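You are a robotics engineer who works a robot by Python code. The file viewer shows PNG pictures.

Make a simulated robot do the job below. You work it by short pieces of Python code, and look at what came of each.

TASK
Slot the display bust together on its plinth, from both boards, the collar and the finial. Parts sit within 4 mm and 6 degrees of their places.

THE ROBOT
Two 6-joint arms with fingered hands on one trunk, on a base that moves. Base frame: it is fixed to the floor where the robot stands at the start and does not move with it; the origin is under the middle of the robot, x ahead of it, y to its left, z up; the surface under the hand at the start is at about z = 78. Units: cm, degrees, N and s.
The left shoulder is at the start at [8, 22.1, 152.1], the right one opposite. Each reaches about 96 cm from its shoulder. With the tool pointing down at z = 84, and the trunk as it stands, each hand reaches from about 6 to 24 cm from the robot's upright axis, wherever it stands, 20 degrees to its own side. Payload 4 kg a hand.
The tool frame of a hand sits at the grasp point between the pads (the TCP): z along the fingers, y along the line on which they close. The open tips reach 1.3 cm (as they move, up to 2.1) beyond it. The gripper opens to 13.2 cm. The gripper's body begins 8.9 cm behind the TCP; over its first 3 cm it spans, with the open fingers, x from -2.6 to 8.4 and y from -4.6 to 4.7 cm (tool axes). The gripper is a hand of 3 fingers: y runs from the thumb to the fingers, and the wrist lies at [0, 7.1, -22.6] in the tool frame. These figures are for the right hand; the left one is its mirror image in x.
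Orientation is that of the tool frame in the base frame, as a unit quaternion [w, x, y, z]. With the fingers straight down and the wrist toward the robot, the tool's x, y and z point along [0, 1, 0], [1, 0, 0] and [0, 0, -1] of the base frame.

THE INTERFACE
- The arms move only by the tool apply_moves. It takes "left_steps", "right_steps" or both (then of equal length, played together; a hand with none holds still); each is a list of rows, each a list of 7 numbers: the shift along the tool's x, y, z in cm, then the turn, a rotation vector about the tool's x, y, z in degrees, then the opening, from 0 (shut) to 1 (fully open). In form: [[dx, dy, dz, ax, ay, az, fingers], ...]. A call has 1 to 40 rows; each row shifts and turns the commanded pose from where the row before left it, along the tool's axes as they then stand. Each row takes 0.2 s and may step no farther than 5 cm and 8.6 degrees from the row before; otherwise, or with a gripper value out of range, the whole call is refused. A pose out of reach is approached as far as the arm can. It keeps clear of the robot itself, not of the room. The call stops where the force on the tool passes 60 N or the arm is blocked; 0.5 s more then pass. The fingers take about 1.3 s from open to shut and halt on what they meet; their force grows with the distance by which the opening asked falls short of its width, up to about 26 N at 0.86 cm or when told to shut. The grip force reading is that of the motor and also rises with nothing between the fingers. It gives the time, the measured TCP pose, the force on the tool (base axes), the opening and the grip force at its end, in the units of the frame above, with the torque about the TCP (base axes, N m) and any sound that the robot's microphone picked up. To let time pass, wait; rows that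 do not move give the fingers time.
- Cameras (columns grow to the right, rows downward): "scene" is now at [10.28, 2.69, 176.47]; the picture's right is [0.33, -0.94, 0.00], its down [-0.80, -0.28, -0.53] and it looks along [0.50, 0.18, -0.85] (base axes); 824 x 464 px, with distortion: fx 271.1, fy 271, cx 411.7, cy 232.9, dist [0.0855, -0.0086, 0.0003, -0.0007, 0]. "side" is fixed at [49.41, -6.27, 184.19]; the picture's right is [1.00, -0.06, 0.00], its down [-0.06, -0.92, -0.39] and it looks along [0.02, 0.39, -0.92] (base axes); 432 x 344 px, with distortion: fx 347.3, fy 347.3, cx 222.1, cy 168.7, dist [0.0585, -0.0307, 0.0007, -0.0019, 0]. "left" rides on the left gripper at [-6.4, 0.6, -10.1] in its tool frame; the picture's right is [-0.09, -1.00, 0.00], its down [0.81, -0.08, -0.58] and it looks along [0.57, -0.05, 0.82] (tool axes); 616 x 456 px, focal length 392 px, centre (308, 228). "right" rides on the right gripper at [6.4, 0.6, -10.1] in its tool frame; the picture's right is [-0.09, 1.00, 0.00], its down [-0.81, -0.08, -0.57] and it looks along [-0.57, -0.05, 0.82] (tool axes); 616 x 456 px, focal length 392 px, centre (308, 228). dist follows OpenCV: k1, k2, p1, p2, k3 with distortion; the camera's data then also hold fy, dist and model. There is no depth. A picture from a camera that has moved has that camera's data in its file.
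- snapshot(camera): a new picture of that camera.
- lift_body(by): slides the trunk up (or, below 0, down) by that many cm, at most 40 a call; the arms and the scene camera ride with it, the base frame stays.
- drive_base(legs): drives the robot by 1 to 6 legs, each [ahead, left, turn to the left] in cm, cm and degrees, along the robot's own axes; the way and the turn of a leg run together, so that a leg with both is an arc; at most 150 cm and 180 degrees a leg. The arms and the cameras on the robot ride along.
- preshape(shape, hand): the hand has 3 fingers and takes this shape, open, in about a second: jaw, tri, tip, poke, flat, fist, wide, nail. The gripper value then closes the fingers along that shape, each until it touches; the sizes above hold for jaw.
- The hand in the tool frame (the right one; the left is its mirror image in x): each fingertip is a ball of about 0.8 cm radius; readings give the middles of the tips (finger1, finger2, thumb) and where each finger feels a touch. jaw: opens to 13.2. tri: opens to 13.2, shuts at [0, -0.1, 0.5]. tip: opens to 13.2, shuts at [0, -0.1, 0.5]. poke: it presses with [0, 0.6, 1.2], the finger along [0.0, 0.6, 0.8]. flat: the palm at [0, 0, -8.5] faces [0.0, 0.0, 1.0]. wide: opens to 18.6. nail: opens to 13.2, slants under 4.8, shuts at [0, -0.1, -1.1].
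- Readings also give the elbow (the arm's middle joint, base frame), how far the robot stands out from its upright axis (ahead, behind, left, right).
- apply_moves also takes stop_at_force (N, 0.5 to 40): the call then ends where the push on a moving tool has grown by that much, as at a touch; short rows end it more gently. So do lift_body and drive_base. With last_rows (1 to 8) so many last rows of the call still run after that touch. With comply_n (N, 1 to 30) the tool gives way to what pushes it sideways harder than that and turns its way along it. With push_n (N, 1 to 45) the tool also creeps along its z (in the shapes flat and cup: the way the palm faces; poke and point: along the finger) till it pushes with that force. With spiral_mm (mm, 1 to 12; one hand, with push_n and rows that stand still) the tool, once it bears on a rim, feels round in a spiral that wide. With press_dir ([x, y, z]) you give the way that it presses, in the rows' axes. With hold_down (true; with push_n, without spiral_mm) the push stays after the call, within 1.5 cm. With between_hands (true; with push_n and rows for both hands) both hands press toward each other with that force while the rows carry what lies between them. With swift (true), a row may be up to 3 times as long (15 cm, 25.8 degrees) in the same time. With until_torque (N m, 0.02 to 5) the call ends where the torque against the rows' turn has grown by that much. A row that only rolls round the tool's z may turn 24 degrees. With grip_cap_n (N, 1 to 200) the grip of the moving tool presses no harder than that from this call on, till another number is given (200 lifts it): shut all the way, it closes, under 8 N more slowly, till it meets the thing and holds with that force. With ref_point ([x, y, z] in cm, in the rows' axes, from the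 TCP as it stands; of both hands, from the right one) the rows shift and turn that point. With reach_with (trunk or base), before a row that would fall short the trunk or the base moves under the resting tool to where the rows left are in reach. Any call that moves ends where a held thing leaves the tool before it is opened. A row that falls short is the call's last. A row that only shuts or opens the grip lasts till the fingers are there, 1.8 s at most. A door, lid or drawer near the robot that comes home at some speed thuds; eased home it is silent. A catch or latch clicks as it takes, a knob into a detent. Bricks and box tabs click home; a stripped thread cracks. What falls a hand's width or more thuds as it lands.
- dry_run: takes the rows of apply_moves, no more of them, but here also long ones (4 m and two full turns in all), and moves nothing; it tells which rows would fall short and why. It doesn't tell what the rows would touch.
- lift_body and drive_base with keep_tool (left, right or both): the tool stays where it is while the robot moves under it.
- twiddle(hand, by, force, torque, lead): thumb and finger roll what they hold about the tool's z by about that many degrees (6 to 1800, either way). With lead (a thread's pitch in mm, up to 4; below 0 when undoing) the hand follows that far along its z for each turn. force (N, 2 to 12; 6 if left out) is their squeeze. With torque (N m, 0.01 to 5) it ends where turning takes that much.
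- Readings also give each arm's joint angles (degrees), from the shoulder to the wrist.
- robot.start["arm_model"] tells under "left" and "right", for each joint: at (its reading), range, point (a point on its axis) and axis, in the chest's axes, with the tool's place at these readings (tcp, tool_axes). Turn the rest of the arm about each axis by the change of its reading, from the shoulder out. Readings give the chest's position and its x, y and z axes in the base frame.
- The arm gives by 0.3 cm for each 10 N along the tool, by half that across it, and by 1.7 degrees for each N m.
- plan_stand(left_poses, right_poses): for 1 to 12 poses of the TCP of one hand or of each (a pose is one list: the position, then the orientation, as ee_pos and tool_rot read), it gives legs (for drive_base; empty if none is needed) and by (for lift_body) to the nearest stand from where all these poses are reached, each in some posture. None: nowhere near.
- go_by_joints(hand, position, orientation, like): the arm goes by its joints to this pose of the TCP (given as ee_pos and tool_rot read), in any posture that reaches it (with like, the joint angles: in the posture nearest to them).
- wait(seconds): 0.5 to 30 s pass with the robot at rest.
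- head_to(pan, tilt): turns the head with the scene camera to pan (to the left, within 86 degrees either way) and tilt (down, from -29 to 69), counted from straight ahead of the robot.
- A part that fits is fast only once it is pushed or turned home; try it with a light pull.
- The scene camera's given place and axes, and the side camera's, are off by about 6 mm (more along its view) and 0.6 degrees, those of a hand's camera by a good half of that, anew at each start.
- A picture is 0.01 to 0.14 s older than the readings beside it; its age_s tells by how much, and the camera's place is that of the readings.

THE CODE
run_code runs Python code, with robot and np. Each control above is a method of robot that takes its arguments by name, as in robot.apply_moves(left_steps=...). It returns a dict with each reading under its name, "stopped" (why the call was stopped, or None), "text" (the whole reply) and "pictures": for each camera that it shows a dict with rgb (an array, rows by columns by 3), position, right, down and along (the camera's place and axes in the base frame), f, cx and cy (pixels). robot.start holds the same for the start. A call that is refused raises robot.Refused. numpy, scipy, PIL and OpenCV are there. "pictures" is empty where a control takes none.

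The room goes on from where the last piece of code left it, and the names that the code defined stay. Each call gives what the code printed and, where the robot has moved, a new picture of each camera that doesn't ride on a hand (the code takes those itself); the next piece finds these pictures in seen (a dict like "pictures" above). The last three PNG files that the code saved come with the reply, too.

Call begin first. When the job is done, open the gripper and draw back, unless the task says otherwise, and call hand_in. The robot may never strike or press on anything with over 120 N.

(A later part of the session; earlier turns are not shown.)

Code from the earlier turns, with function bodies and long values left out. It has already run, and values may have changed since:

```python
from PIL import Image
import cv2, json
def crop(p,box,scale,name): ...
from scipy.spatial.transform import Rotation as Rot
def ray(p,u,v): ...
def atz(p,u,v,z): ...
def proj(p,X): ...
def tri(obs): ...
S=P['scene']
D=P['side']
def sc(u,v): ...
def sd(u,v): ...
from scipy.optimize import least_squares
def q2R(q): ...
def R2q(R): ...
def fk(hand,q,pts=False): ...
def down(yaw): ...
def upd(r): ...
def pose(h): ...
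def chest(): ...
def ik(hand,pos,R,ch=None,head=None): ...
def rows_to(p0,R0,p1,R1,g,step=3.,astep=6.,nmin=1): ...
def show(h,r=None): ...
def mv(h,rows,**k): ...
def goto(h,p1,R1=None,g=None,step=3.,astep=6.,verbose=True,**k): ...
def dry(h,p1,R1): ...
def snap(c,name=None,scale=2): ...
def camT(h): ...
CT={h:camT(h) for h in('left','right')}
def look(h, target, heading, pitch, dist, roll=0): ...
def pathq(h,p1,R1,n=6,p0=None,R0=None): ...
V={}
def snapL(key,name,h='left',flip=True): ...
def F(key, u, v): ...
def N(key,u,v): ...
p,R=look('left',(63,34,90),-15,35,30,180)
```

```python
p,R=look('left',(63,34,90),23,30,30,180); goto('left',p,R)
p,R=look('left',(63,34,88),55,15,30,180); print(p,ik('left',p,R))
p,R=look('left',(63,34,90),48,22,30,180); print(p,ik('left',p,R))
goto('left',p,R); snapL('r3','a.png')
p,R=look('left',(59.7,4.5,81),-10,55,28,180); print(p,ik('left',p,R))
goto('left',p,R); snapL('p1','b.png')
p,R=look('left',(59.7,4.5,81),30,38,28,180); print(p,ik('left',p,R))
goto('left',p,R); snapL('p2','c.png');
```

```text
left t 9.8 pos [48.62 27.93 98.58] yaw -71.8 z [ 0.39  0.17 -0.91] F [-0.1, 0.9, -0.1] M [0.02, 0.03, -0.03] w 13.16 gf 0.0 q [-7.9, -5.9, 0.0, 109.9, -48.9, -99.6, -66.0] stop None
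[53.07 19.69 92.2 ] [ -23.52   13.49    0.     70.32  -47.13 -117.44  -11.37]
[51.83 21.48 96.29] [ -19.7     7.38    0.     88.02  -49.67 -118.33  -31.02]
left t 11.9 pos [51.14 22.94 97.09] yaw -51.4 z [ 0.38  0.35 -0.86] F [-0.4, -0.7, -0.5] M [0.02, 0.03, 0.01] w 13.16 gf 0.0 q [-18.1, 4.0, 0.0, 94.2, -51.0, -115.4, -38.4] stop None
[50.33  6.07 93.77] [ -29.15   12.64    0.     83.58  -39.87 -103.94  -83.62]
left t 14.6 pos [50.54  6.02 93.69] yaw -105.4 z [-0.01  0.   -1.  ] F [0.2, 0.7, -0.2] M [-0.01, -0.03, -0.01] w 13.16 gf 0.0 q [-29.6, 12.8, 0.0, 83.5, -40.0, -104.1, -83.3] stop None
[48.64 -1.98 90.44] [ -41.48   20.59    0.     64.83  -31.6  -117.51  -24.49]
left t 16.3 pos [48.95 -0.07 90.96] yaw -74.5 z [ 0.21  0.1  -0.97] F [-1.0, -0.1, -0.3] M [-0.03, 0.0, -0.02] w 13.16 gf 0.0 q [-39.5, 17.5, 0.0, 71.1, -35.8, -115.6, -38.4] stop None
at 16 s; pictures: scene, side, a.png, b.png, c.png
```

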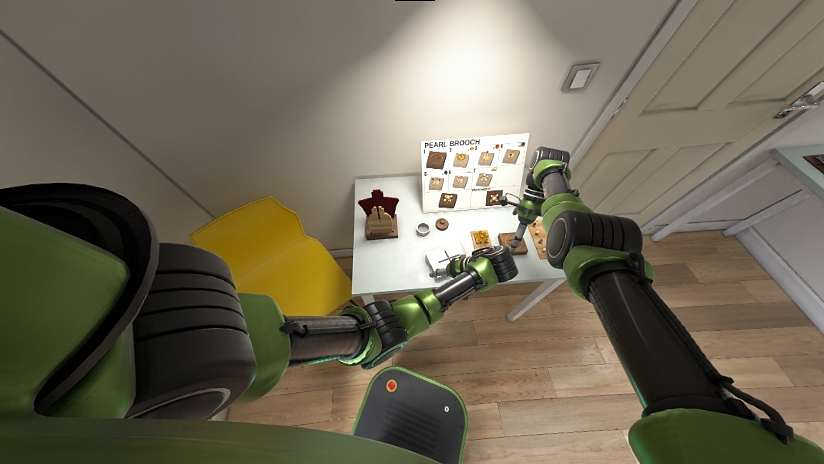

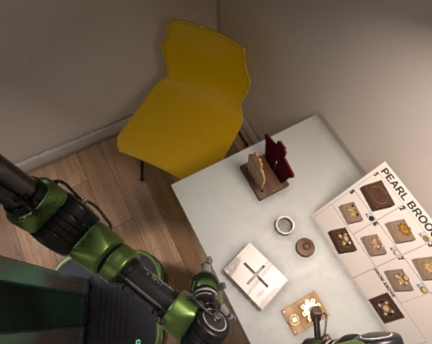

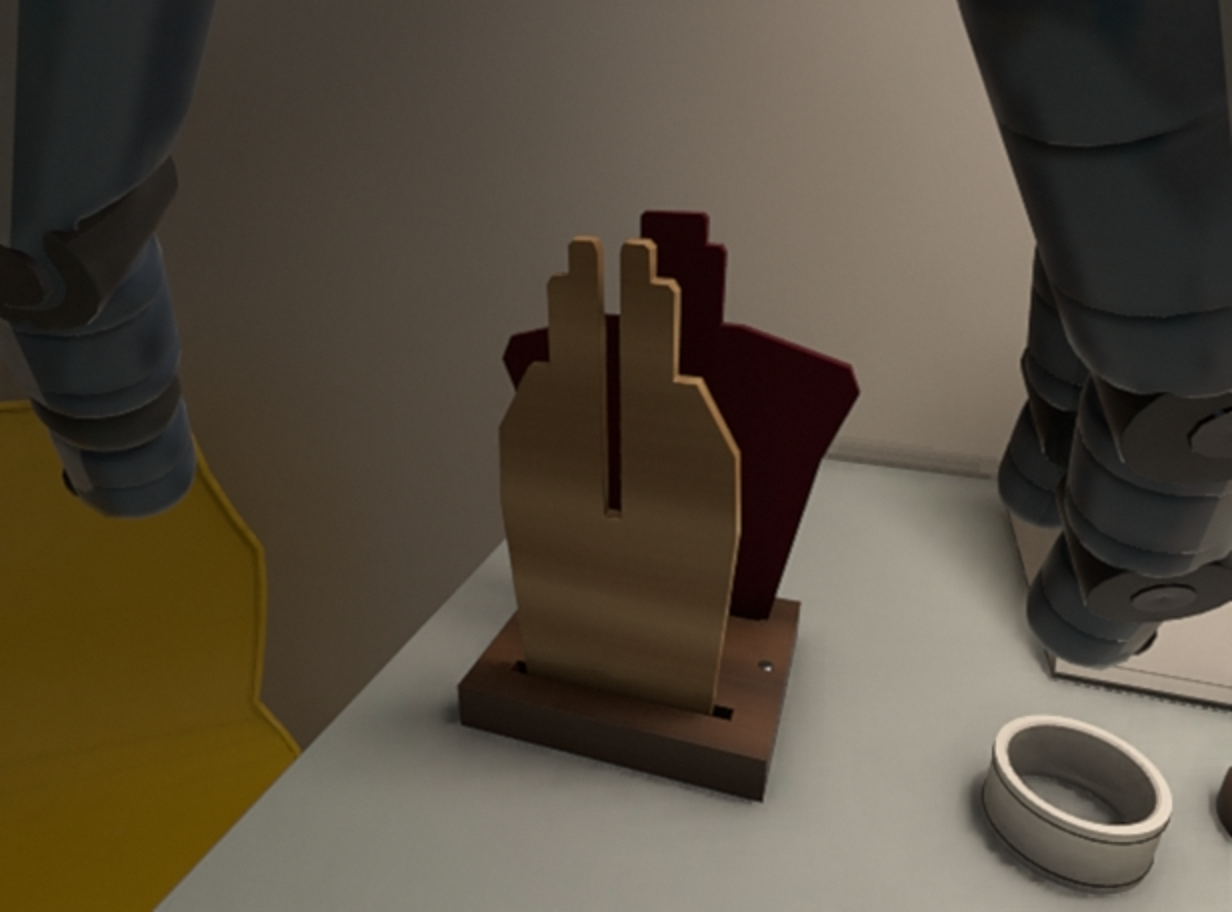

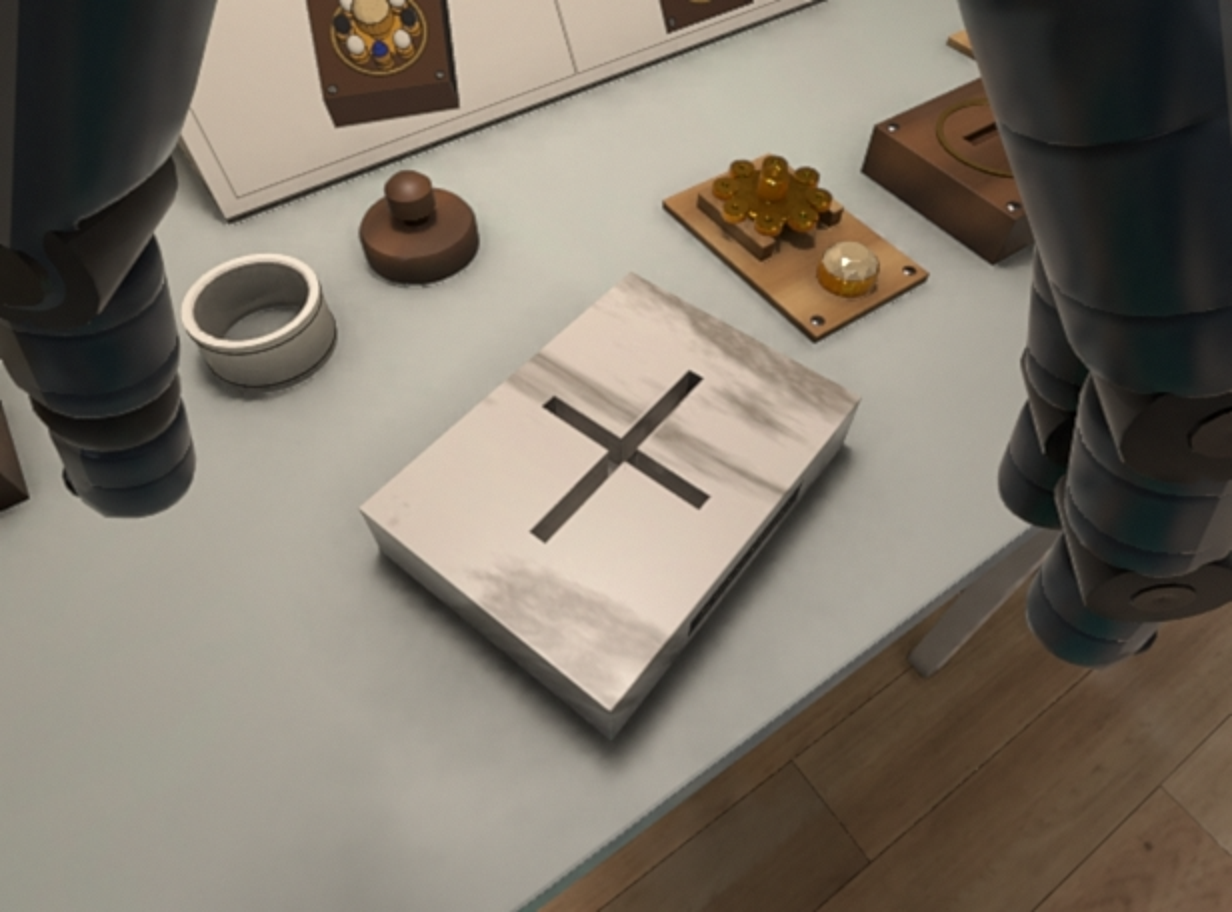

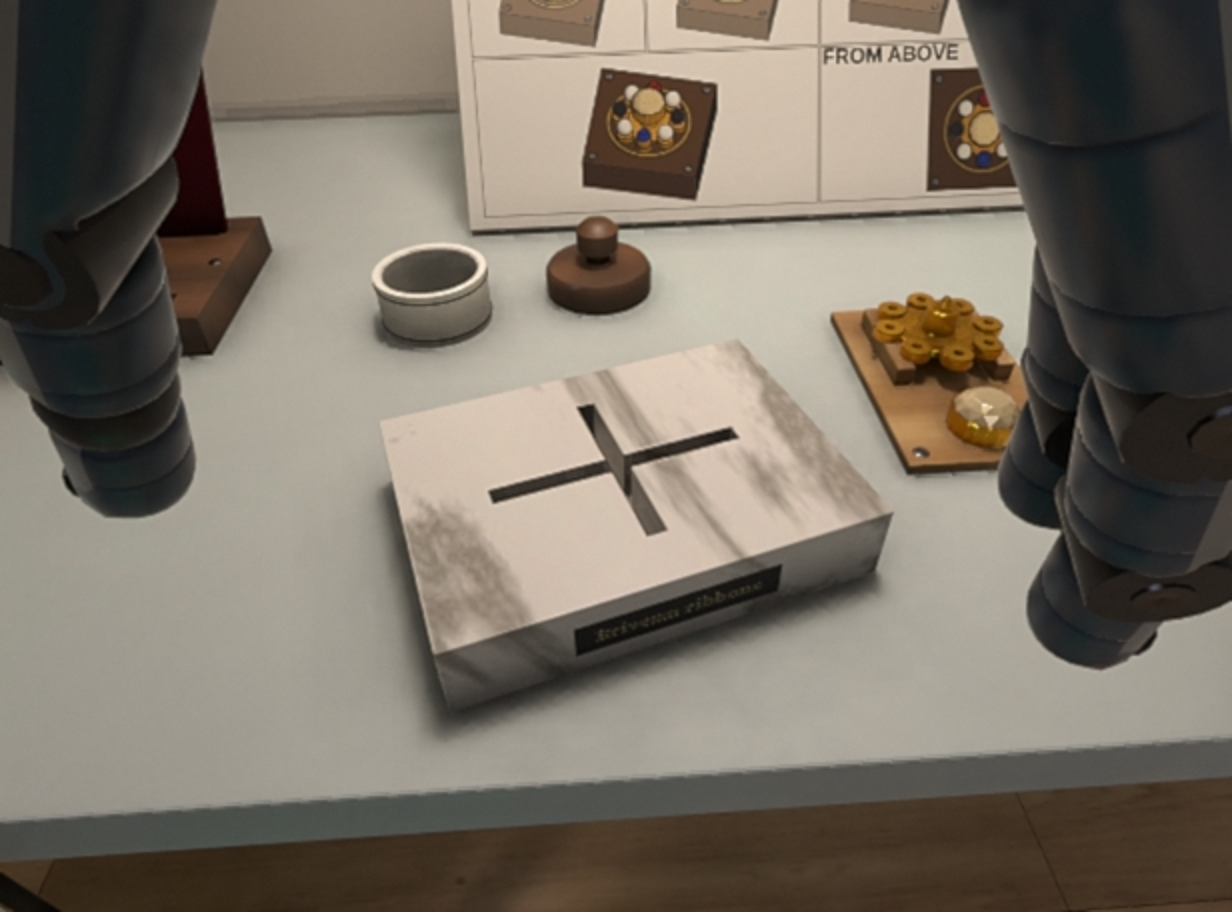

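```python
TP={}
def toolpose_from_cam(pc,h='left'):
    C=Rot.from_matrix(np.stack([pc['right'],pc['down'],pc['along']],1)).as_matrix()
    R=C@CT[h][1].T; return pc['position']-R@CT[h][0],R
p,R=look('left',(59.7,4.5,81),-10,55,28,180); goto('left',p,R)
for k,a,nm in [('p3',(-55,50,28),'a.png'),('p4',(-90,62,27),'b.png'),('p5',(-35,80,29),'c.png')]:
    p,R=look('left',(59.7,4.5,81),*a,180); q=ik('left',p,R); print(p,q)
    if q is not None and abs(q[5])<114 and abs(q[6])<170:
        goto('left',p,R); snapL(k,nm)
```

```text
left t 18.1 pos [50.34  5.95 93.57] yaw -105.4 z [-0.01  0.01 -1.  ] F [-1.0, 0.4, 0.4] M [0.02, 0.02, 0.02] w 13.16 gf 0.0 q [-29.8, 12.9, 0.0, 83.5, -40.2, -104.4, -83.2] stop None
[53.57 13.12 92.9 ] [ -15.65    2.26    0.     94.86  -27.05  -66.32 -128.85]
left t 20.2 pos [53.57 13.05 93.16] yaw -149.9 z [ 0.05 -0.07 -1.  ] F [1.2, 0.2, 0.4] M [-0.01, -0.03, 0.03] w 13.16 gf 0.1 q [-16.1, 2.2, 0.0, 95.7, -27.4, -67.1, -128.3] stop None
[59.62 11.9  93.95] [ -15.3    12.12    0.     84.53  -13.73  -59.08 -169.6 ]
left t 22.2 pos [59.63 11.86 93.7 ] yaw 174.5 z [ 0.    0.13 -0.99] F [-0.8, -0.3, 0.1] M [0.01, 0.0, -0.01] w 13.16 gf 0.1 q [-15.8, 11.9, 0.0, 84.8, -14.3, -58.9, -169.3] stop None
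[56.88  6.38 97.57] [ -26.91   34.3     0.     53.69  -42.82  -98.95 -115.46]
left t 24.7 pos [57.27  6.29 97.75] yaw -129.9 z [-0.34  0.24 -0.91] F [-0.4, -0.1, -1.0] M [0.01, 0.01, -0.04] w 13.16 gf 0.0 q [-27.2, 34.0, 0.0, 55.2, -43.0, -99.4, -115.7] stop None
at 25 s; pictures: scene, side, a.png, b.png, c.png
```

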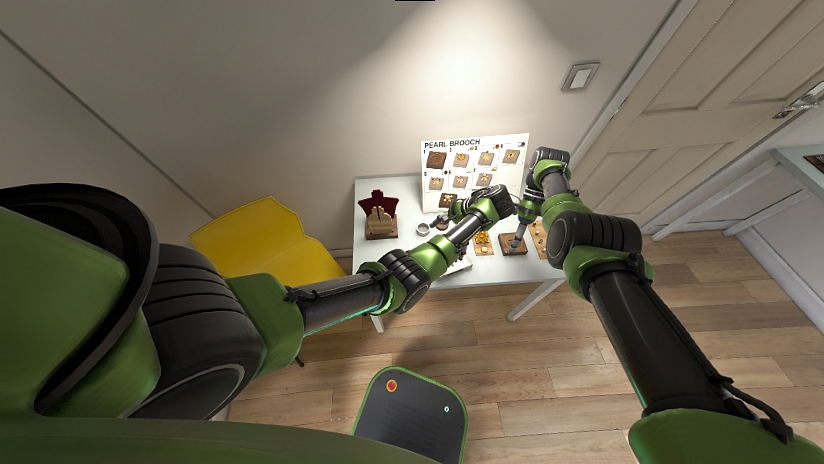

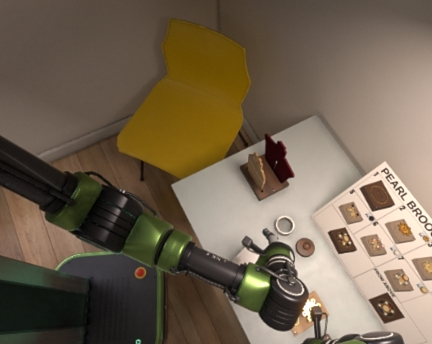

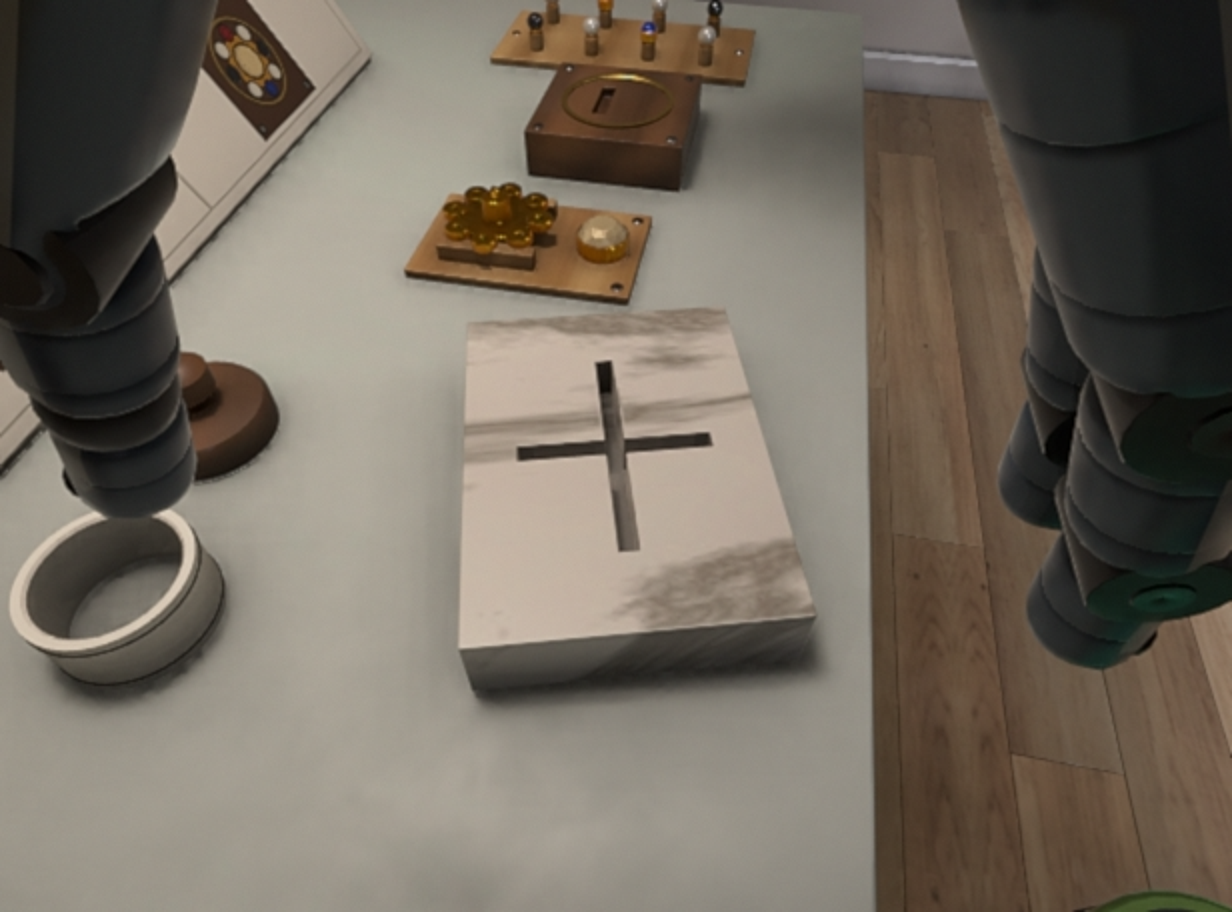

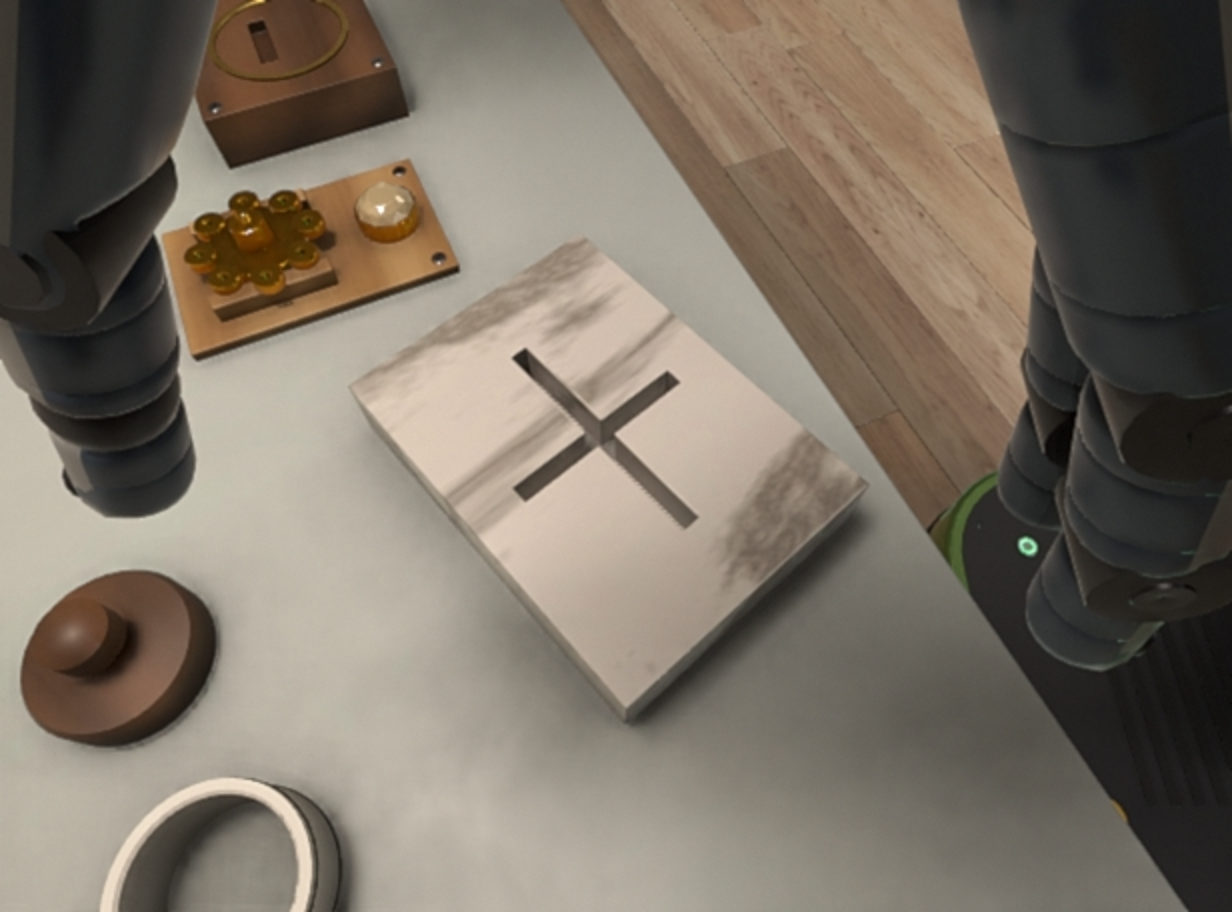

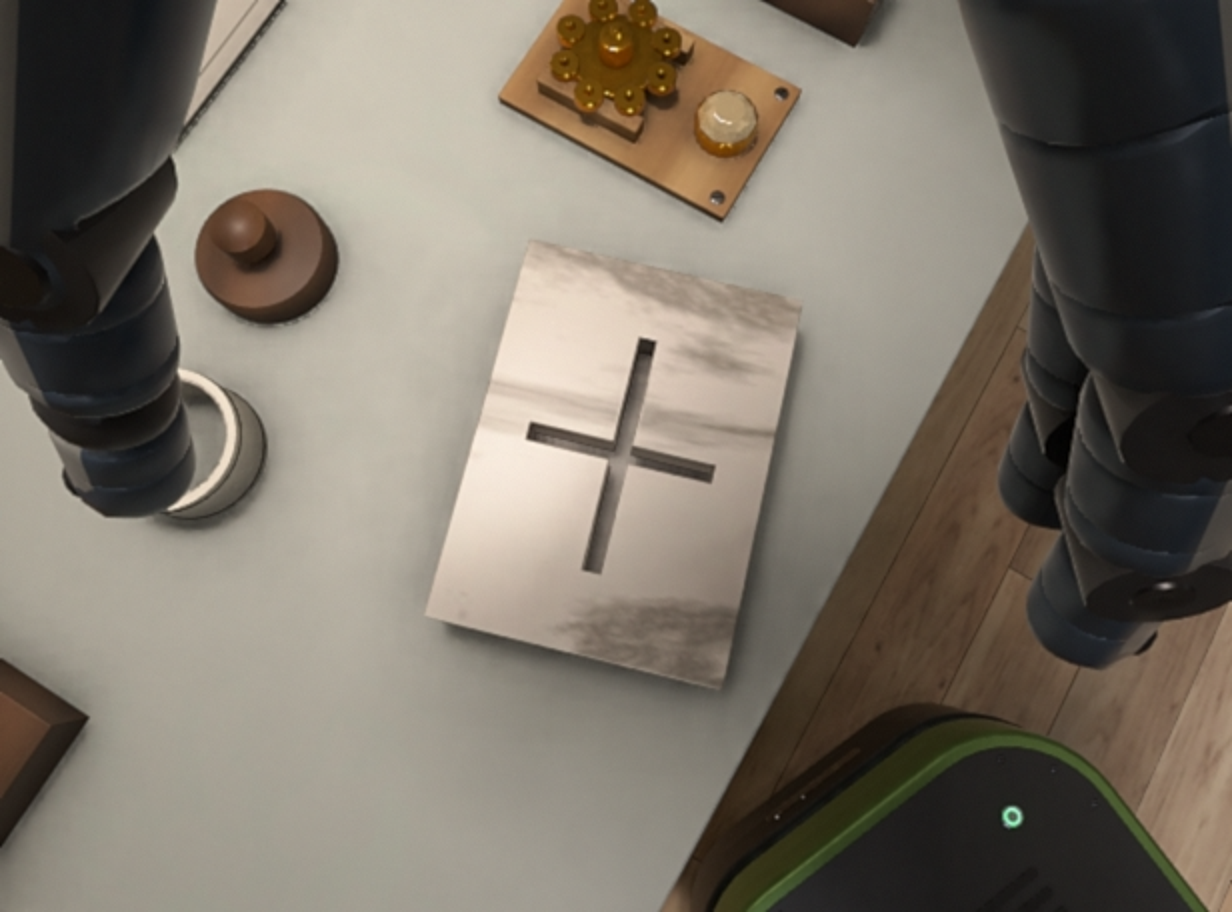

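```python
names=['LRb','LRf','LLb','LLf','SBl','SBr','SFl','SFr','BL','FL','FR','BR']
PO={'p1':[(692,370),(704,377),(529,532),(544,543),(542,405),(554,396),(699,509),(710,497),(360,511),(610,712),(860,401),(632,272)],
'p2':[(732,427),(739,437),(488,491),(492,503),(577,407),(593,403),(649,536),(667,531),(381,421),(433,655),(893,513),(738,340)],
'p3':[(595,362),(611,361),(618,552),(640,550),(517,461),(517,447),(713,445),(710,432),(460,650),(816,616),(724,309),(467,323)],
'p4':[(512,357),(526,348),(683,529),(698,518),(524,502),(512,489),(680,382),(669,371),(626,711),(868,483),(586,237),(349,386)],
'p5':[(638,337),(656,340),(582,571),(600,574),(526,439),(530,422),(712,483),(716,466),(426,615),(721,688),(802,300),(531,240)]}
OB={n:[(k,*PO[k][i]) for k in PO] for i,n in enumerate(names)}
OB.update({'rFL':[('r1',467,693),('r2',541,737),('r3',458,685)],
'rFR':[('r1',775,690),('r2',759,592),('r3',767,762),('p5',88,717)],
'rFRb':[('r1',771,724),('r3',762,801),('p2',212,353)],
'scL':[('r1',501,607),('r2',486,647)],'scR':[('r1',736,604),('r3',765,665),('p2',214,262)],
'redL':[('r1',435,351),('r2',351,405),('r3',503,357)],
'wslot':[('r1',620,505),('r2',646,493),('r3',612,518)],
'card':[('r1',938,553),('r2',746,434),('r3',1055,673),('p1',227,218),('p2',472,231)],
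'sc1':[('p1',817,320),('p2',920,453),('p3',616,287),('p4',439,259),('p5',717,198)],
'sc2':[('p1',909,270),('p3',637,220),('p4',399,171),('p5',781,93)],
'sc3':[('p1',893,127),('p3',538,127),('p4',215,108)],
'sc4':[('p1',1013,207),('p3',671,139),('p4',377,64)],
})
def corr(pc,d):
    C=np.stack([pc['right'],pc['down'],pc['along']],1); C=Rot.from_matrix(C).as_matrix()
    C2=C@Rot.from_rotvec(np.radians(d[3:6])).as_matrix()
    o=dict(pc); o.update(position=pc['position']+C@d[:3],right=C2[:,0],down=C2[:,1],along=C2[:,2])
    if len(d)>6: o['f']=pc['f']*(1+d[6])
    return o
keys=list(OB)
X0=np.array([tri([F(*o) for o in OB[k]])[0] for k in keys])
for k in keys: print(k,*tri([F(*o) for o in OB[k]]))
def res(x):
    d=x[:6]; X=x[6:].reshape(-1,3); cams={k:corr(V[k],d) for k in V}; r=[]
    for i,k in enumerate(keys):
        for o in OB[k]:
            _,u,v=F(*o); r+=list(proj(cams[o[0]],X[i])[0]-[u,v])
    return np.r_[np.array(r)/.5,d[:3]/.3,d[3:6]/.35]
s=least_squares(res,np.r_[np.zeros(6),X0.ravel()],loss='soft_l1')
DL=s.x[:6];print('d',DL,'rms px',np.sqrt(np.mean(res(s.x)[:-6]**2))*.5, np.sqrt(np.diag(np.linalg.inv(s.jac.T@s.jac)))[:9])
XP=dict(zip(keys,s.x[6:].reshape(-1,3)))
for k in keys: print(k,XP[k],tri([(corr(V[o[0]],DL),*F(*o)[1:]) for o in OB[k]])[1])
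```

```text
LRb [63.37  0.64 80.94] [1.8, 3.8, 1.5, 5.1, 2.8]
LRf [62.88  0.24 80.97] [1.2, 4.1, 1.3, 4.7, 1.7]
LLb [57.35  7.49 81.02] [1.9, 5.4, 2.9, 7.1, 2.2]
LLf [56.84  7.06 81.04] [2.0, 5.4, 2.3, 6.3, 1.8]
SBl [62.56  6.45 81.02] [1.1, 4.4, 1.7, 6.0, 1.9]
SBr [62.99  5.96 81.  ] [1.7, 4.3, 1.7, 5.9, 2.1]
SFl [57.24  1.74 80.97] [1.6, 5.0, 2.1, 5.2, 1.6]
SFr [57.64  1.26 80.97] [1.6, 5.1, 2.2, 4.9, 1.5]
BL [59.25 13.03 80.97] [2.7, 3.7, 2.6, 6.4, 1.7]
FL [51.08  5.84 80.97] [2.8, 7.7, 3.1, 6.9, 1.8]
FR [60.89 -5.35 80.8 ] [1.9, 3.2, 1.4, 3.5, 2.1]
BR [69.09  1.85 80.95] [1.2, 3.7, 1.7, 5.2, 1.7]
rFL [58.21 38.14 80.2 ] [0.5, 3.4, 3.0]
rFR [63.81 26.28 79.56] [2.0, 3.7, 3.8, 9.3]
rFRb [63.31 26.31 78.17] [0.1, 1.4, 1.1]
scL [63.75 39.68 80.  ] [1.1, 1.2]
scR [67.86 29.3  80.24] [0.3, 1.1, 0.7]
redL [65.71 43.23 91.87] [1.3, 4.4, 2.8]
wslot [62.04 32.85 88.56] [0.7, 2.5, 2.6]
card [79.06 20.51 78.21] [1.2, 1.2, 2.3, 2.1, 0.9]
sc1 [67.22 -6.25 78.49] [0.9, 3.7, 1.3, 3.8, 1.6]
sc2 [ 69.6  -11.52  78.6 ] [2.1, 0.6, 2.9, 1.8]
sc3 [ 77.63 -13.37  80.62] [1.6, 1.0, 2.7]
sc4 [ 70.82 -16.58  80.52] [2.1, 0.7, 1.8]
d [-0.42 -0.15 -0.2  -0.24 -0.09 -0.17] rms px 1.1387656430900626 [0.05 0.09 0.08 0.16 0.1  0.07 0.05 0.04 0.06]
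LRb [63.1   0.28 80.97] [2.0, 0.2, 0.7, 1.2, 2.3]
LRf [62.64 -0.12 80.98] [1.5, 0.2, 0.8, 1.1, 1.3]
LLb [57.07  7.17 80.97] [0.9, 0.7, 1.2, 1.3, 1.7]
LLf [56.56  6.74 81.01] [1.0, 0.3, 0.4, 0.5, 1.1]
SBl [62.33  6.13 80.96] [1.4, 0.5, 0.5, 0.6, 1.5]
SBr [62.75  5.64 80.96] [1.3, 0.2, 0.2, 0.5, 1.6]
SFl [56.95  1.39 80.98] [1.0, 0.4, 0.6, 0.6, 1.1]
SFr [57.35  0.91 80.99] [1.0, 0.4, 0.7, 0.8, 0.9]
BL [58.99 12.8  80.93] [1.3, 1.3, 0.3, 0.9, 0.9]
FL [50.77  5.53 80.95] [0.8, 0.8, 1.0, 1.2, 0.9]
FR [60.67 -5.73 80.84] [0.8, 0.6, 0.8, 2.3, 2.2]
BR [68.9   1.5  80.93] [1.4, 0.3, 0.8, 0.8, 1.4]
rFL [58.34 37.68 80.11] [0.5, 0.6, 0.9]
rFR [63.61 25.87 80.01] [2.3, 3.0, 2.5, 9.9]
rFRb [63.37 25.8  78.3 ] [0.2, 0.2, 0.3]
scL [63.78 39.22 79.93] [0.1, 0.2]
scR [67.88 28.78 80.4 ] [0.2, 0.3, 0.1]
redL [65.98 42.92 91.74] [0.9, 2.5, 1.6]
wslot [62.12 32.36 88.55] [0.6, 0.6, 1.0]
card [78.91 20.01 78.47] [0.7, 0.7, 1.3, 1.0, 0.3]
sc1 [66.98 -6.61 78.56] [1.2, 0.5, 0.3, 0.7, 1.1]
sc2 [ 69.4  -11.96  78.59] [0.9, 0.3, 0.7, 1.4]
sc3 [ 77.48 -13.75  80.66] [0.7, 0.7, 0.5]
sc4 [ 70.54 -16.9   80.64] [0.4, 0.4, 0.6]
at 25 s; pictures: none, as the robot has not moved
```

```python
OB['rFR']=OB['rFR'][:3]; OB['rFRb'].append(('p5',88,717))
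def BA(OB,usef=True,sp=.05,sa=.1,verbose=True):
    keys=list(OB); vs=sorted({o[0] for k in keys for o in OB[k]})
    X0=np.array([tri([F(*o) for o in OB[k]])[0] for k in keys]); nv=len(vs)
    byv={v:[(i,F(*o)[1:]) for i,k in enumerate(keys) for o in OB[k] if o[0]==v] for v in vs}
    def res(x):
        d=x[:7].copy(); e=x[7:7+6*nv].reshape(-1,6); X=x[7+6*nv:].reshape(-1,3); r=[]
        for j,v in enumerate(vs):
            c=corr(V[v],d+np.r_[e[j],0]); ii=[a for a,b in byv[v]]
            r.append((proj(c,X[ii])-np.array([b for a,b in byv[v]])).ravel())
        return np.r_[np.concatenate(r)/.35,d[:3]/.3,d[3:6]/.35,d[6]/(.01 if usef else 1e-5),(e/np.array([sp]*3+[sa]*3)).ravel()]
    s=least_squares(res,np.r_[np.zeros(7+6*nv),X0.ravel()],loss='soft_l1',x_scale='jac')
    n=2*sum(len(b) for b in byv.values())
    print('d',s.x[:7].round(3).tolist(),'rms',np.sqrt(np.mean(res(s.x)[:n]**2))*.35,'sd',np.sqrt(np.diag(np.linalg.inv(s.jac.T@s.jac)))[:10].round(3).tolist())
    E=dict(zip(vs,s.x[7:7+6*nv].reshape(-1,6)))
    if verbose:
        for v in vs: print(v,E[v])
    return s.x[:7],E,dict(zip(keys,s.x[7+6*nv:].reshape(-1,3)))
for uf in (True,False):
    DL,E,XP=BA(OB,uf)
    c=np.mean([XP[k] for k in names[:8]],0); print('centre',c)
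    a=(XP['LRb']+XP['LRf']-XP['LLb']-XP['LLf'])/2; b=(XP['SBl']+XP['SBr']-XP['SFl']-XP['SFr'])/2
    print('long',np.linalg.norm(a),np.degrees(np.arctan2(a[1],a[0])),'short',np.linalg.norm(b),np.degrees(np.arctan2(b[1],b[0])))
    a=(XP['FR']+XP['BR']-XP['FL']-XP['BL'])/2; b=(XP['BL']+XP['BR']-XP['FL']-XP['FR'])/2
    print('long',np.linalg.norm(a),np.degrees(np.arctan2(a[1],a[0])),'short',np.linalg.norm(b),np.degrees(np.arctan2(b[1],b[0])))
    print('w',[np.linalg.norm(XP[names[2*i]]-XP[names[2*i+1]]).round(2) for i in range(4)])
for k in XP: print(k,XP[k])
```

```text
d [-0.475, -0.067, 0.107, -0.272, 0.022, -0.203, -0.005] rms 0.37357950236416715 sd [0.068, 0.109, 0.187, 0.148, 0.143, 0.124, 0.005, 0.046, 0.038, 0.037]
p1 [ 0.05 -0.01  0.01  0.03  0.01 -0.05]
p2 [-0.01  0.01 -0.01 -0.04  0.01 -0.01]
p3 [-0.03  0.02 -0.02 -0.   -0.02 -0.01]
p4 [ 0.03 -0.02 -0.01  0.02  0.04  0.  ]
p5 [-0.06 -0.    0.01  0.04 -0.06  0.19]
r1 [ 0.04  0.   -0.02 -0.04  0.06 -0.06]
r2 [-0.   -0.03  0.03  0.05 -0.03 -0.03]
r3 [-0.02  0.02  0.   -0.08 -0.01  0.04]
centre [59.86  3.51 81.13]
long 9.071485023540022 -48.6319939054352 short 7.105657117571761 41.285309198361546
long 14.833317468674972 -48.6522480395523 short 10.867340721165602 41.21452715127407
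w [np.float64(0.63), np.float64(0.68), np.float64(0.65), np.float64(0.62)]
d [-0.477, -0.09, -0.047, -0.294, 0.031, -0.194, -0.0] rms 0.37746996022083473 sd [0.068, 0.108, 0.113, 0.147, 0.144, 0.124, 0.0, 0.046, 0.038, 0.036]
p1 [ 0.05 -0.01  0.01  0.03  0.02 -0.05]
p2 [-0.01  0.01 -0.01 -0.05  0.02 -0.01]
p3 [-0.03  0.02 -0.02 -0.01 -0.02 -0.  ]
p4 [ 0.03 -0.02 -0.01  0.02  0.03 -0.01]
p5 [-0.06  0.    0.02  0.03 -0.06  0.18]
r1 [ 0.03  0.   -0.03 -0.04  0.05 -0.06]
r2 [-0.   -0.03  0.03  0.06 -0.02 -0.02]
r3 [-0.03  0.02  0.   -0.07 -0.02  0.04]
centre [59.86  3.51 81.11]
long 9.07535614429061 -48.635671061646185 short 7.109114595525608 41.29668503635643
long 14.845252187142068 -48.65265252743908 short 10.87382762715528 41.24436497820196
w [np.float64(0.63), np.float64(0.68), np.float64(0.65), np.float64(0.62)]
LRb [63.09  0.31 81.1 ]
LRf [62.61 -0.09 81.13]
LLb [57.11  7.14 81.1 ]
LLf [56.6   6.7  81.14]
SBl [62.31  6.1  81.1 ]
SBr [62.74  5.61 81.09]
SFl [56.99  1.4  81.12]
SFr [57.39  0.93 81.12]
BL [59.01 12.68 81.  ]
FL [50.86  5.49 81.07]
FR [60.64 -5.63 81.  ]
BR [68.84  1.52 81.07]
rFL [58.31 37.65 80.34]
rFR [63.72 25.99 80.13]
rFRb [63.56 25.94 78.31]
scL [63.63 39.17 80.22]
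scR [68.08 28.93 80.41]
redL [65.83 42.83 91.9 ]
wslot [62.11 32.38 88.68]
card [79.01 20.12 78.49]
sc1 [66.93 -6.51 78.74]
sc2 [ 69.32 -11.79  78.77]
sc3 [ 77.31 -13.48  80.86]
sc4 [ 70.46 -16.62  80.8 ]
at 25 s; pictures: none, as the robot has not moved
```

```python
DL=DL[:6]
def cam(k,useE=True): return corr(V[k],DL+(E[k] if useE and k in E else 0))
def hv(a): return np.array([np.cos(np.radians(a)),np.sin(np.radians(a)),0.])
Z=np.array([0,0,1.])
def ortho(c,O,U,W,ur,wr,s=40,gain=1.,grid=1.,gamma=1.):
    us=np.arange(ur[0],ur[1],1/s)+.5/s; ws=np.arange(wr[1],wr[0],-1/s)-.5/s
    uu,ww=np.meshgrid(us,ws); X=O+uu[...,None]*U+ww[...,None]*W
    px=proj(c,X.reshape(-1,3)).reshape(*uu.shape,2).astype(np.float32)
    im=cv2.remap(c['rgb'],px[...,0],px[...,1],cv2.INTER_CUBIC)
    im=np.clip(255*(im/255.*gain)**gamma,0,255).astype(np.uint8); im=np.ascontiguousarray(im)
    if grid:
        ov=im.copy()
        for u in np.arange(np.ceil(ur[0]/grid)*grid,ur[1],grid):
            x=int(round((u-ur[0])*s)); cv2.line(ov,(x,0),(x,im.shape[0]),(0,255,255) if abs(u)>1e-6 else (0,255,0),1); cv2.putText(im,'%g'%round(u,2),(x+2,12),0,.4,(255,255,0),1); cv2.putText(ov,'%g'%round(u,2),(x+2,12),0,.4,(255,255,0),1)
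        for w in np.arange(np.ceil(wr[0]/grid)*grid,wr[1],grid):
            y=int(round((wr[1]-w)*s)); cv2.line(ov,(0,y),(im.shape[1],y),(0,255,255) if abs(w)>1e-6 else (0,255,0),1); cv2.putText(im,'%g'%round(w,2),(2,y-2),0,.4,(255,255,0),1); cv2.putText(ov,'%g'%round(w,2),(2,y-2),0,.4,(255,255,0),1)
        im=cv2.addWeighted(im,.7,ov,.3,0)
    return im
def save(ims,name): Image.fromarray(np.hstack(ims)).save(name)
O=np.array([62.11,32.38,0]);U=hv(-65.1)
save([ortho(cam(k),O,U,Z,(-5.5,5.5),(78,100),45,1.3,gamma=.8) for k in('r1','r2','r3')],'a.png')
n=hv(24.9); dred=(XP['redL']-O)@n; print(dred,(XP['redL']-O)@U)
O2=O+n*dred
save([ortho(cam(k),O2,U,Z,(-9,9),(78,100),30,1.3,gamma=.6) for k in('r1','r2','r3')],'b.png')
```

```text
7.773493436865564 -7.9085763485861715
at 25 s; pictures: a.png, b.png
```

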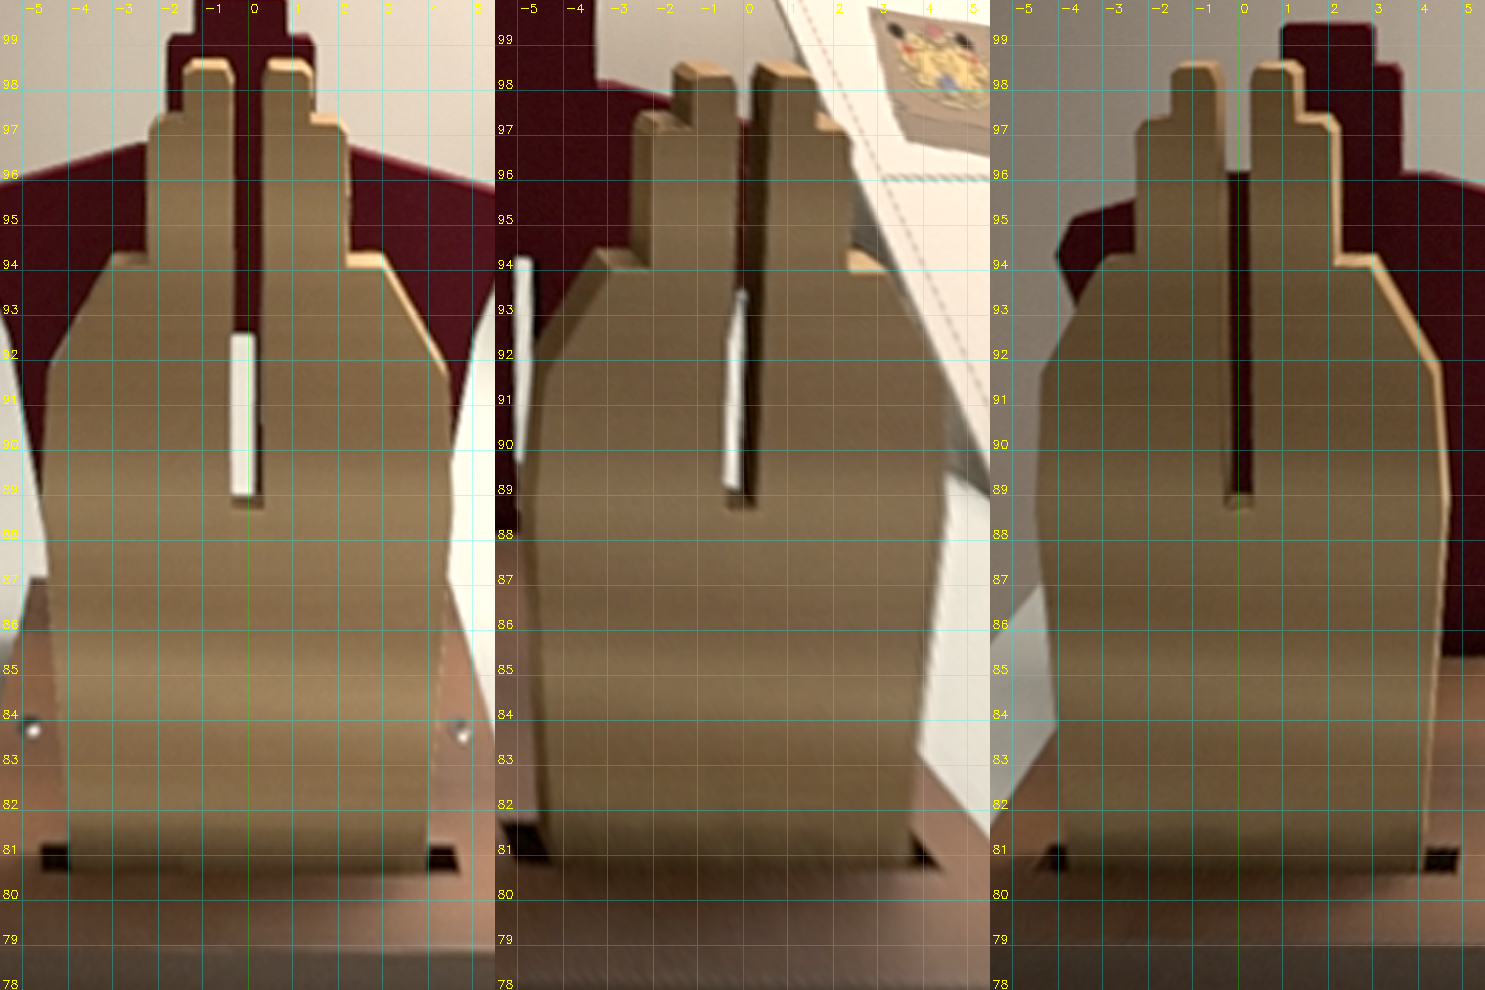

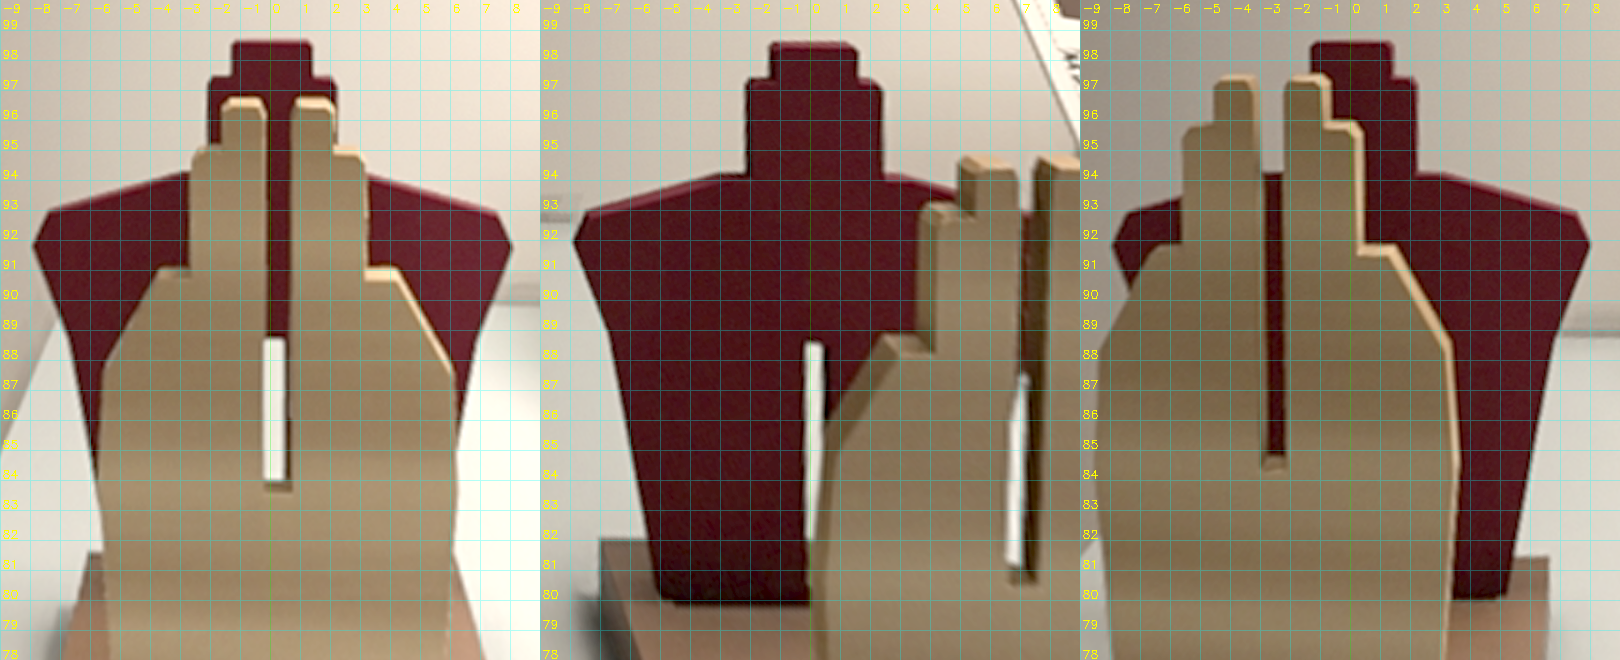

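```python
print('base',atz(S,390,367,28),atz(S,455,392,28),tri([(S,392,385),(D,140,272)]),tri([(S,446,409),(D,138,341)]))
print('tableleg',atz(S,381,332,0),atz(S,510,319,0),'chair',atz(S,303,366,0),atz(S,366,316,0))
tests=[('right',(62.1,32.4,94),204.9),('right',(62.1,32.4,100),204.9),('right',(59.9,3.5,95),131.3),('right',(59.9,3.5,101),131.3),
('left',(67.7,39,92.5),204.9),('left',(67.7,39,104),204.9),('left',(57.5,6.2,94),221.3),('left',(57.5,6.2,115),221.3),
('left',(69.8,17.8,80),230),('left',(75,11,81),230),('right',(69.8,17.8,80),160),('right',(75,11,81),160),('right',(60,3.5,100),160)]
for ch,hd in [((0.5,.25,140),0),((4,2,146),20),((8,3,150),20),((8,3,146),10)]:
    print(ch,hd)
    for h,p,y in tests:
        q=ik(h,p,down(y),np.array(ch),hd); print('  ',h,p,y,None if q is None else q.round(0))
```

```text
base [21.31 17.65 28.  ] [ 22.08 -14.51  28.  ] (array([14.84, 13.98, 25.83]), [0.3, 0.4]) (array([ 14.65, -12.8 ,  23.82]), [0.3, 0.4])
tableleg [39.12 32.88  0.  ] [ 73.89 -40.67   0.  ] chair [ 8.02 67.8   0.  ] [44.87 45.71  0.  ]
(0.5, 0.25, 140) 0
   right (62.1, 32.4, 94) 204.9 None
   right (62.1, 32.4, 100) 204.9 None
   right (59.9, 3.5, 95) 131.3 [ -33.   31.    0.   78.  -40.  -99. -108.]
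   right (59.9, 3.5, 101) 131.3 [ -33.   34.    0.   83.  -41. -106. -114.]
   left (67.7, 39, 92.5) 204.9 [  15.   28.    0.   78.   -7.  -67. -169.]
   left (67.7, 39, 104) 204.9 [  15.   34.    0.   89.   -7.  -83. -171.]
   left (57.5, 6.2, 94) 221.3 [ -25.   19.    0.   95.  -36.  -95. -123.]
   left (57.5, 6.2, 115) 221.3 [ -25.   36.    0.  107.  -42. -118. -142.]
   left (69.8, 17.8, 80) 230 [ -10.   35.    0.   45.  -38.  -64. -108.]
   left (75, 11, 81) 230 None
   right (69.8, 17.8, 80) 160 None
   right (75, 11, 81) 160 None
   right (60, 3.5, 100) 160 [ -32.   29.    0.   90.  -30.  -92. -137.]
(4, 2, 146) 20
   right (62.1, 32.4, 94) 204.9 [ -31.   34.    0.   60.  -19.  -60. -149.]
   right (62.1, 32.4, 100) 204.9 [ -31.   35.    0.   69.  -18.  -69. -153.]
   right (59.9, 3.5, 95) 131.3 [ -15.   11.    0.   98.  -41. -100. -108.]
   right (59.9, 3.5, 101) 131.3 [ -15.   13.    0.  105.  -42. -108. -114.]
   left (67.7, 39, 92.5) 204.9 [  -9.   34.    0.   58.  -11.  -54. -162.]
   left (67.7, 39, 104) 204.9 [  -9.   36.    0.   74.   -9.  -72. -166.]
   left (57.5, 6.2, 94) 221.3 [ -46.   26.    0.   75.  -36.  -84. -114.]
   left (57.5, 6.2, 115) 221.3 [ -46.   37.    0.   94.  -38. -108. -132.]
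   left (69.8, 17.8, 80) 230 None
   left (75, 11, 81) 230 None
   right (69.8, 17.8, 80) 160 [-19.  47.   0.  12. -48. -48. -90.]
   right (75, 11, 81) 160 [ -11.   42.    0.   23.  -43.  -47. -104.]
   right (60, 3.5, 100) 160 [ -13.    8.    0.  110.  -31.  -92. -136.]
(8, 3, 150) 20
   right (62.1, 32.4, 94) 204.9 [ -34.   28.    0.   64.  -21.  -58. -145.]
   right (62.1, 32.4, 100) 204.9 [ -34.   29.    0.   74.  -20.  -67. -149.]
   right (59.9, 3.5, 95) 131.3 [ -17.    4.    0.  100.  -40.  -98. -103.]
   right (59.9, 3.5, 101) 131.3 [ -17.    6.    0.  108.  -42. -105. -109.]
   left (67.7, 39, 92.5) 204.9 [ -10.   27.    0.   64.  -12.  -52. -162.]
   left (67.7, 39, 104) 204.9 [ -10.   28.    0.   81.  -10.  -71. -165.]
   left (57.5, 6.2, 94) 221.3 [ -49.   20.    0.   77.  -37.  -83. -110.]
   left (57.5, 6.2, 115) 221.3 [ -49.   29.    0.   99.  -39. -108. -129.]
   left (69.8, 17.8, 80) 230 None
   left (75, 11, 81) 230 None
   right (69.8, 17.8, 80) 160 [-21.  37.   0.  23. -47. -50. -90.]
   right (75, 11, 81) 160 [ -12.   35.    0.   31.  -44.  -47. -102.]
   right (60, 3.5, 100) 160 [ -15.    1.    0.  112.  -32.  -88. -131.]
(8, 3, 146) 10
   right (62.1, 32.4, 94) 204.9 [ -42.   36.    0.   58.  -20.  -59. -148.]
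   right (62.1, 32.4, 100) 204.9 [ -42.   36.    0.   67.  -19.  -68. -151.]
   right (59.9, 3.5, 95) 131.3 [ -26.   11.    0.   98.  -41. -101. -106.]
   right (59.9, 3.5, 101) 131.3 [ -26.   14.    0.  105.  -43. -109. -113.]
   left (67.7, 39, 92.5) 204.9 [   2.   20.    0.   81.  -10.  -62. -165.]
   left (67.7, 39, 104) 204.9 [   2.   24.    0.   95.   -9.  -80. -168.]
   left (57.5, 6.2, 94) 221.3 [ -41.   15.    0.   91.  -38.  -91. -114.]
   left (57.5, 6.2, 115) 221.3 [ -41.   29.    0.  109.  -43. -116. -134.]
   left (69.8, 17.8, 80) 230 [-24.  34.   0.  38. -42. -59. -98.]
   left (75, 11, 81) 230 None
   right (69.8, 17.8, 80) 160 None
   right (75, 11, 81) 160 [ -22.   44.    0.   21.  -44.  -47. -102.]
   right (60, 3.5, 100) 160 [ -25.    9.    0.  110.  -32.  -92. -134.]
at 25 s; pictures: none, as the robot has not moved
```

```python
goto('left',(48,22,104),down(-120))
goto('left',(42,42,104),down(-120))
pathq('right',(62,-20,104),down(110),8)
dry('right',(62,-20,104),down(110))
```

```text
left t 26.6 pos [ 47.63  22.19 104.17] yaw -120.1 z [-0.01 -0.   -1.  ] F [0.3, 0.4, -0.4] M [0.01, 0.01, 0.02] w 13.16 gf 0.0 q [-9.6, 0.7, 0.0, 116.7, -37.4, -98.9, -122.8] stop None
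left t 28.6 pos [ 42.02  41.94 103.75] yaw -120.0 z [ 0. -0. -1.] F [0.9, -0.6, 0.0] M [0.02, 0.01, 0.02] w 13.16 gf 0.1 q [24.3, -4.4, 0.0, 121.5, -22.1, -83.2, -148.5] stop None
0.00 None
0.12 [  -8.   55.    0.   24.   -4. -119.   -7.]
0.25 [  -9.   49.    0.   36.  -14. -123.  -22.]
0.38 [ -10.   44.    0.   45.  -24. -123.  -39.]
0.50 [ -10.   40.    0.   54.  -32. -121.  -55.]
0.62 [ -11.   36.    0.   63.  -38. -117.  -70.]
0.75 [ -11.   32.    0.   70.  -41. -111.  -84.]
0.88 [ -10.   28.    0.   78.  -42. -104.  -97.]
1.00 [ -10.   24.    0.   84.  -40.  -98. -110.]
right hand would fall short: row 2, 3, 4, 5, 6, 7, 8, 9, 10, 11, 12, 13, 14 (row 2: joint 3 at its end (1 is at the shoulder); short by 0.7 cm and 8.0 degrees; another posture of the arm reaches the last pose; with reach_with the robot looks for a place from which the rows are in reach)
right fingertips at the last pose, as now bent (base frame): [[58.1, -13.6, 103.7], [60.3, -12.7, 103.7], [64.3, -27.1, 103.7]]
at 29 s; pictures: scene, side
```

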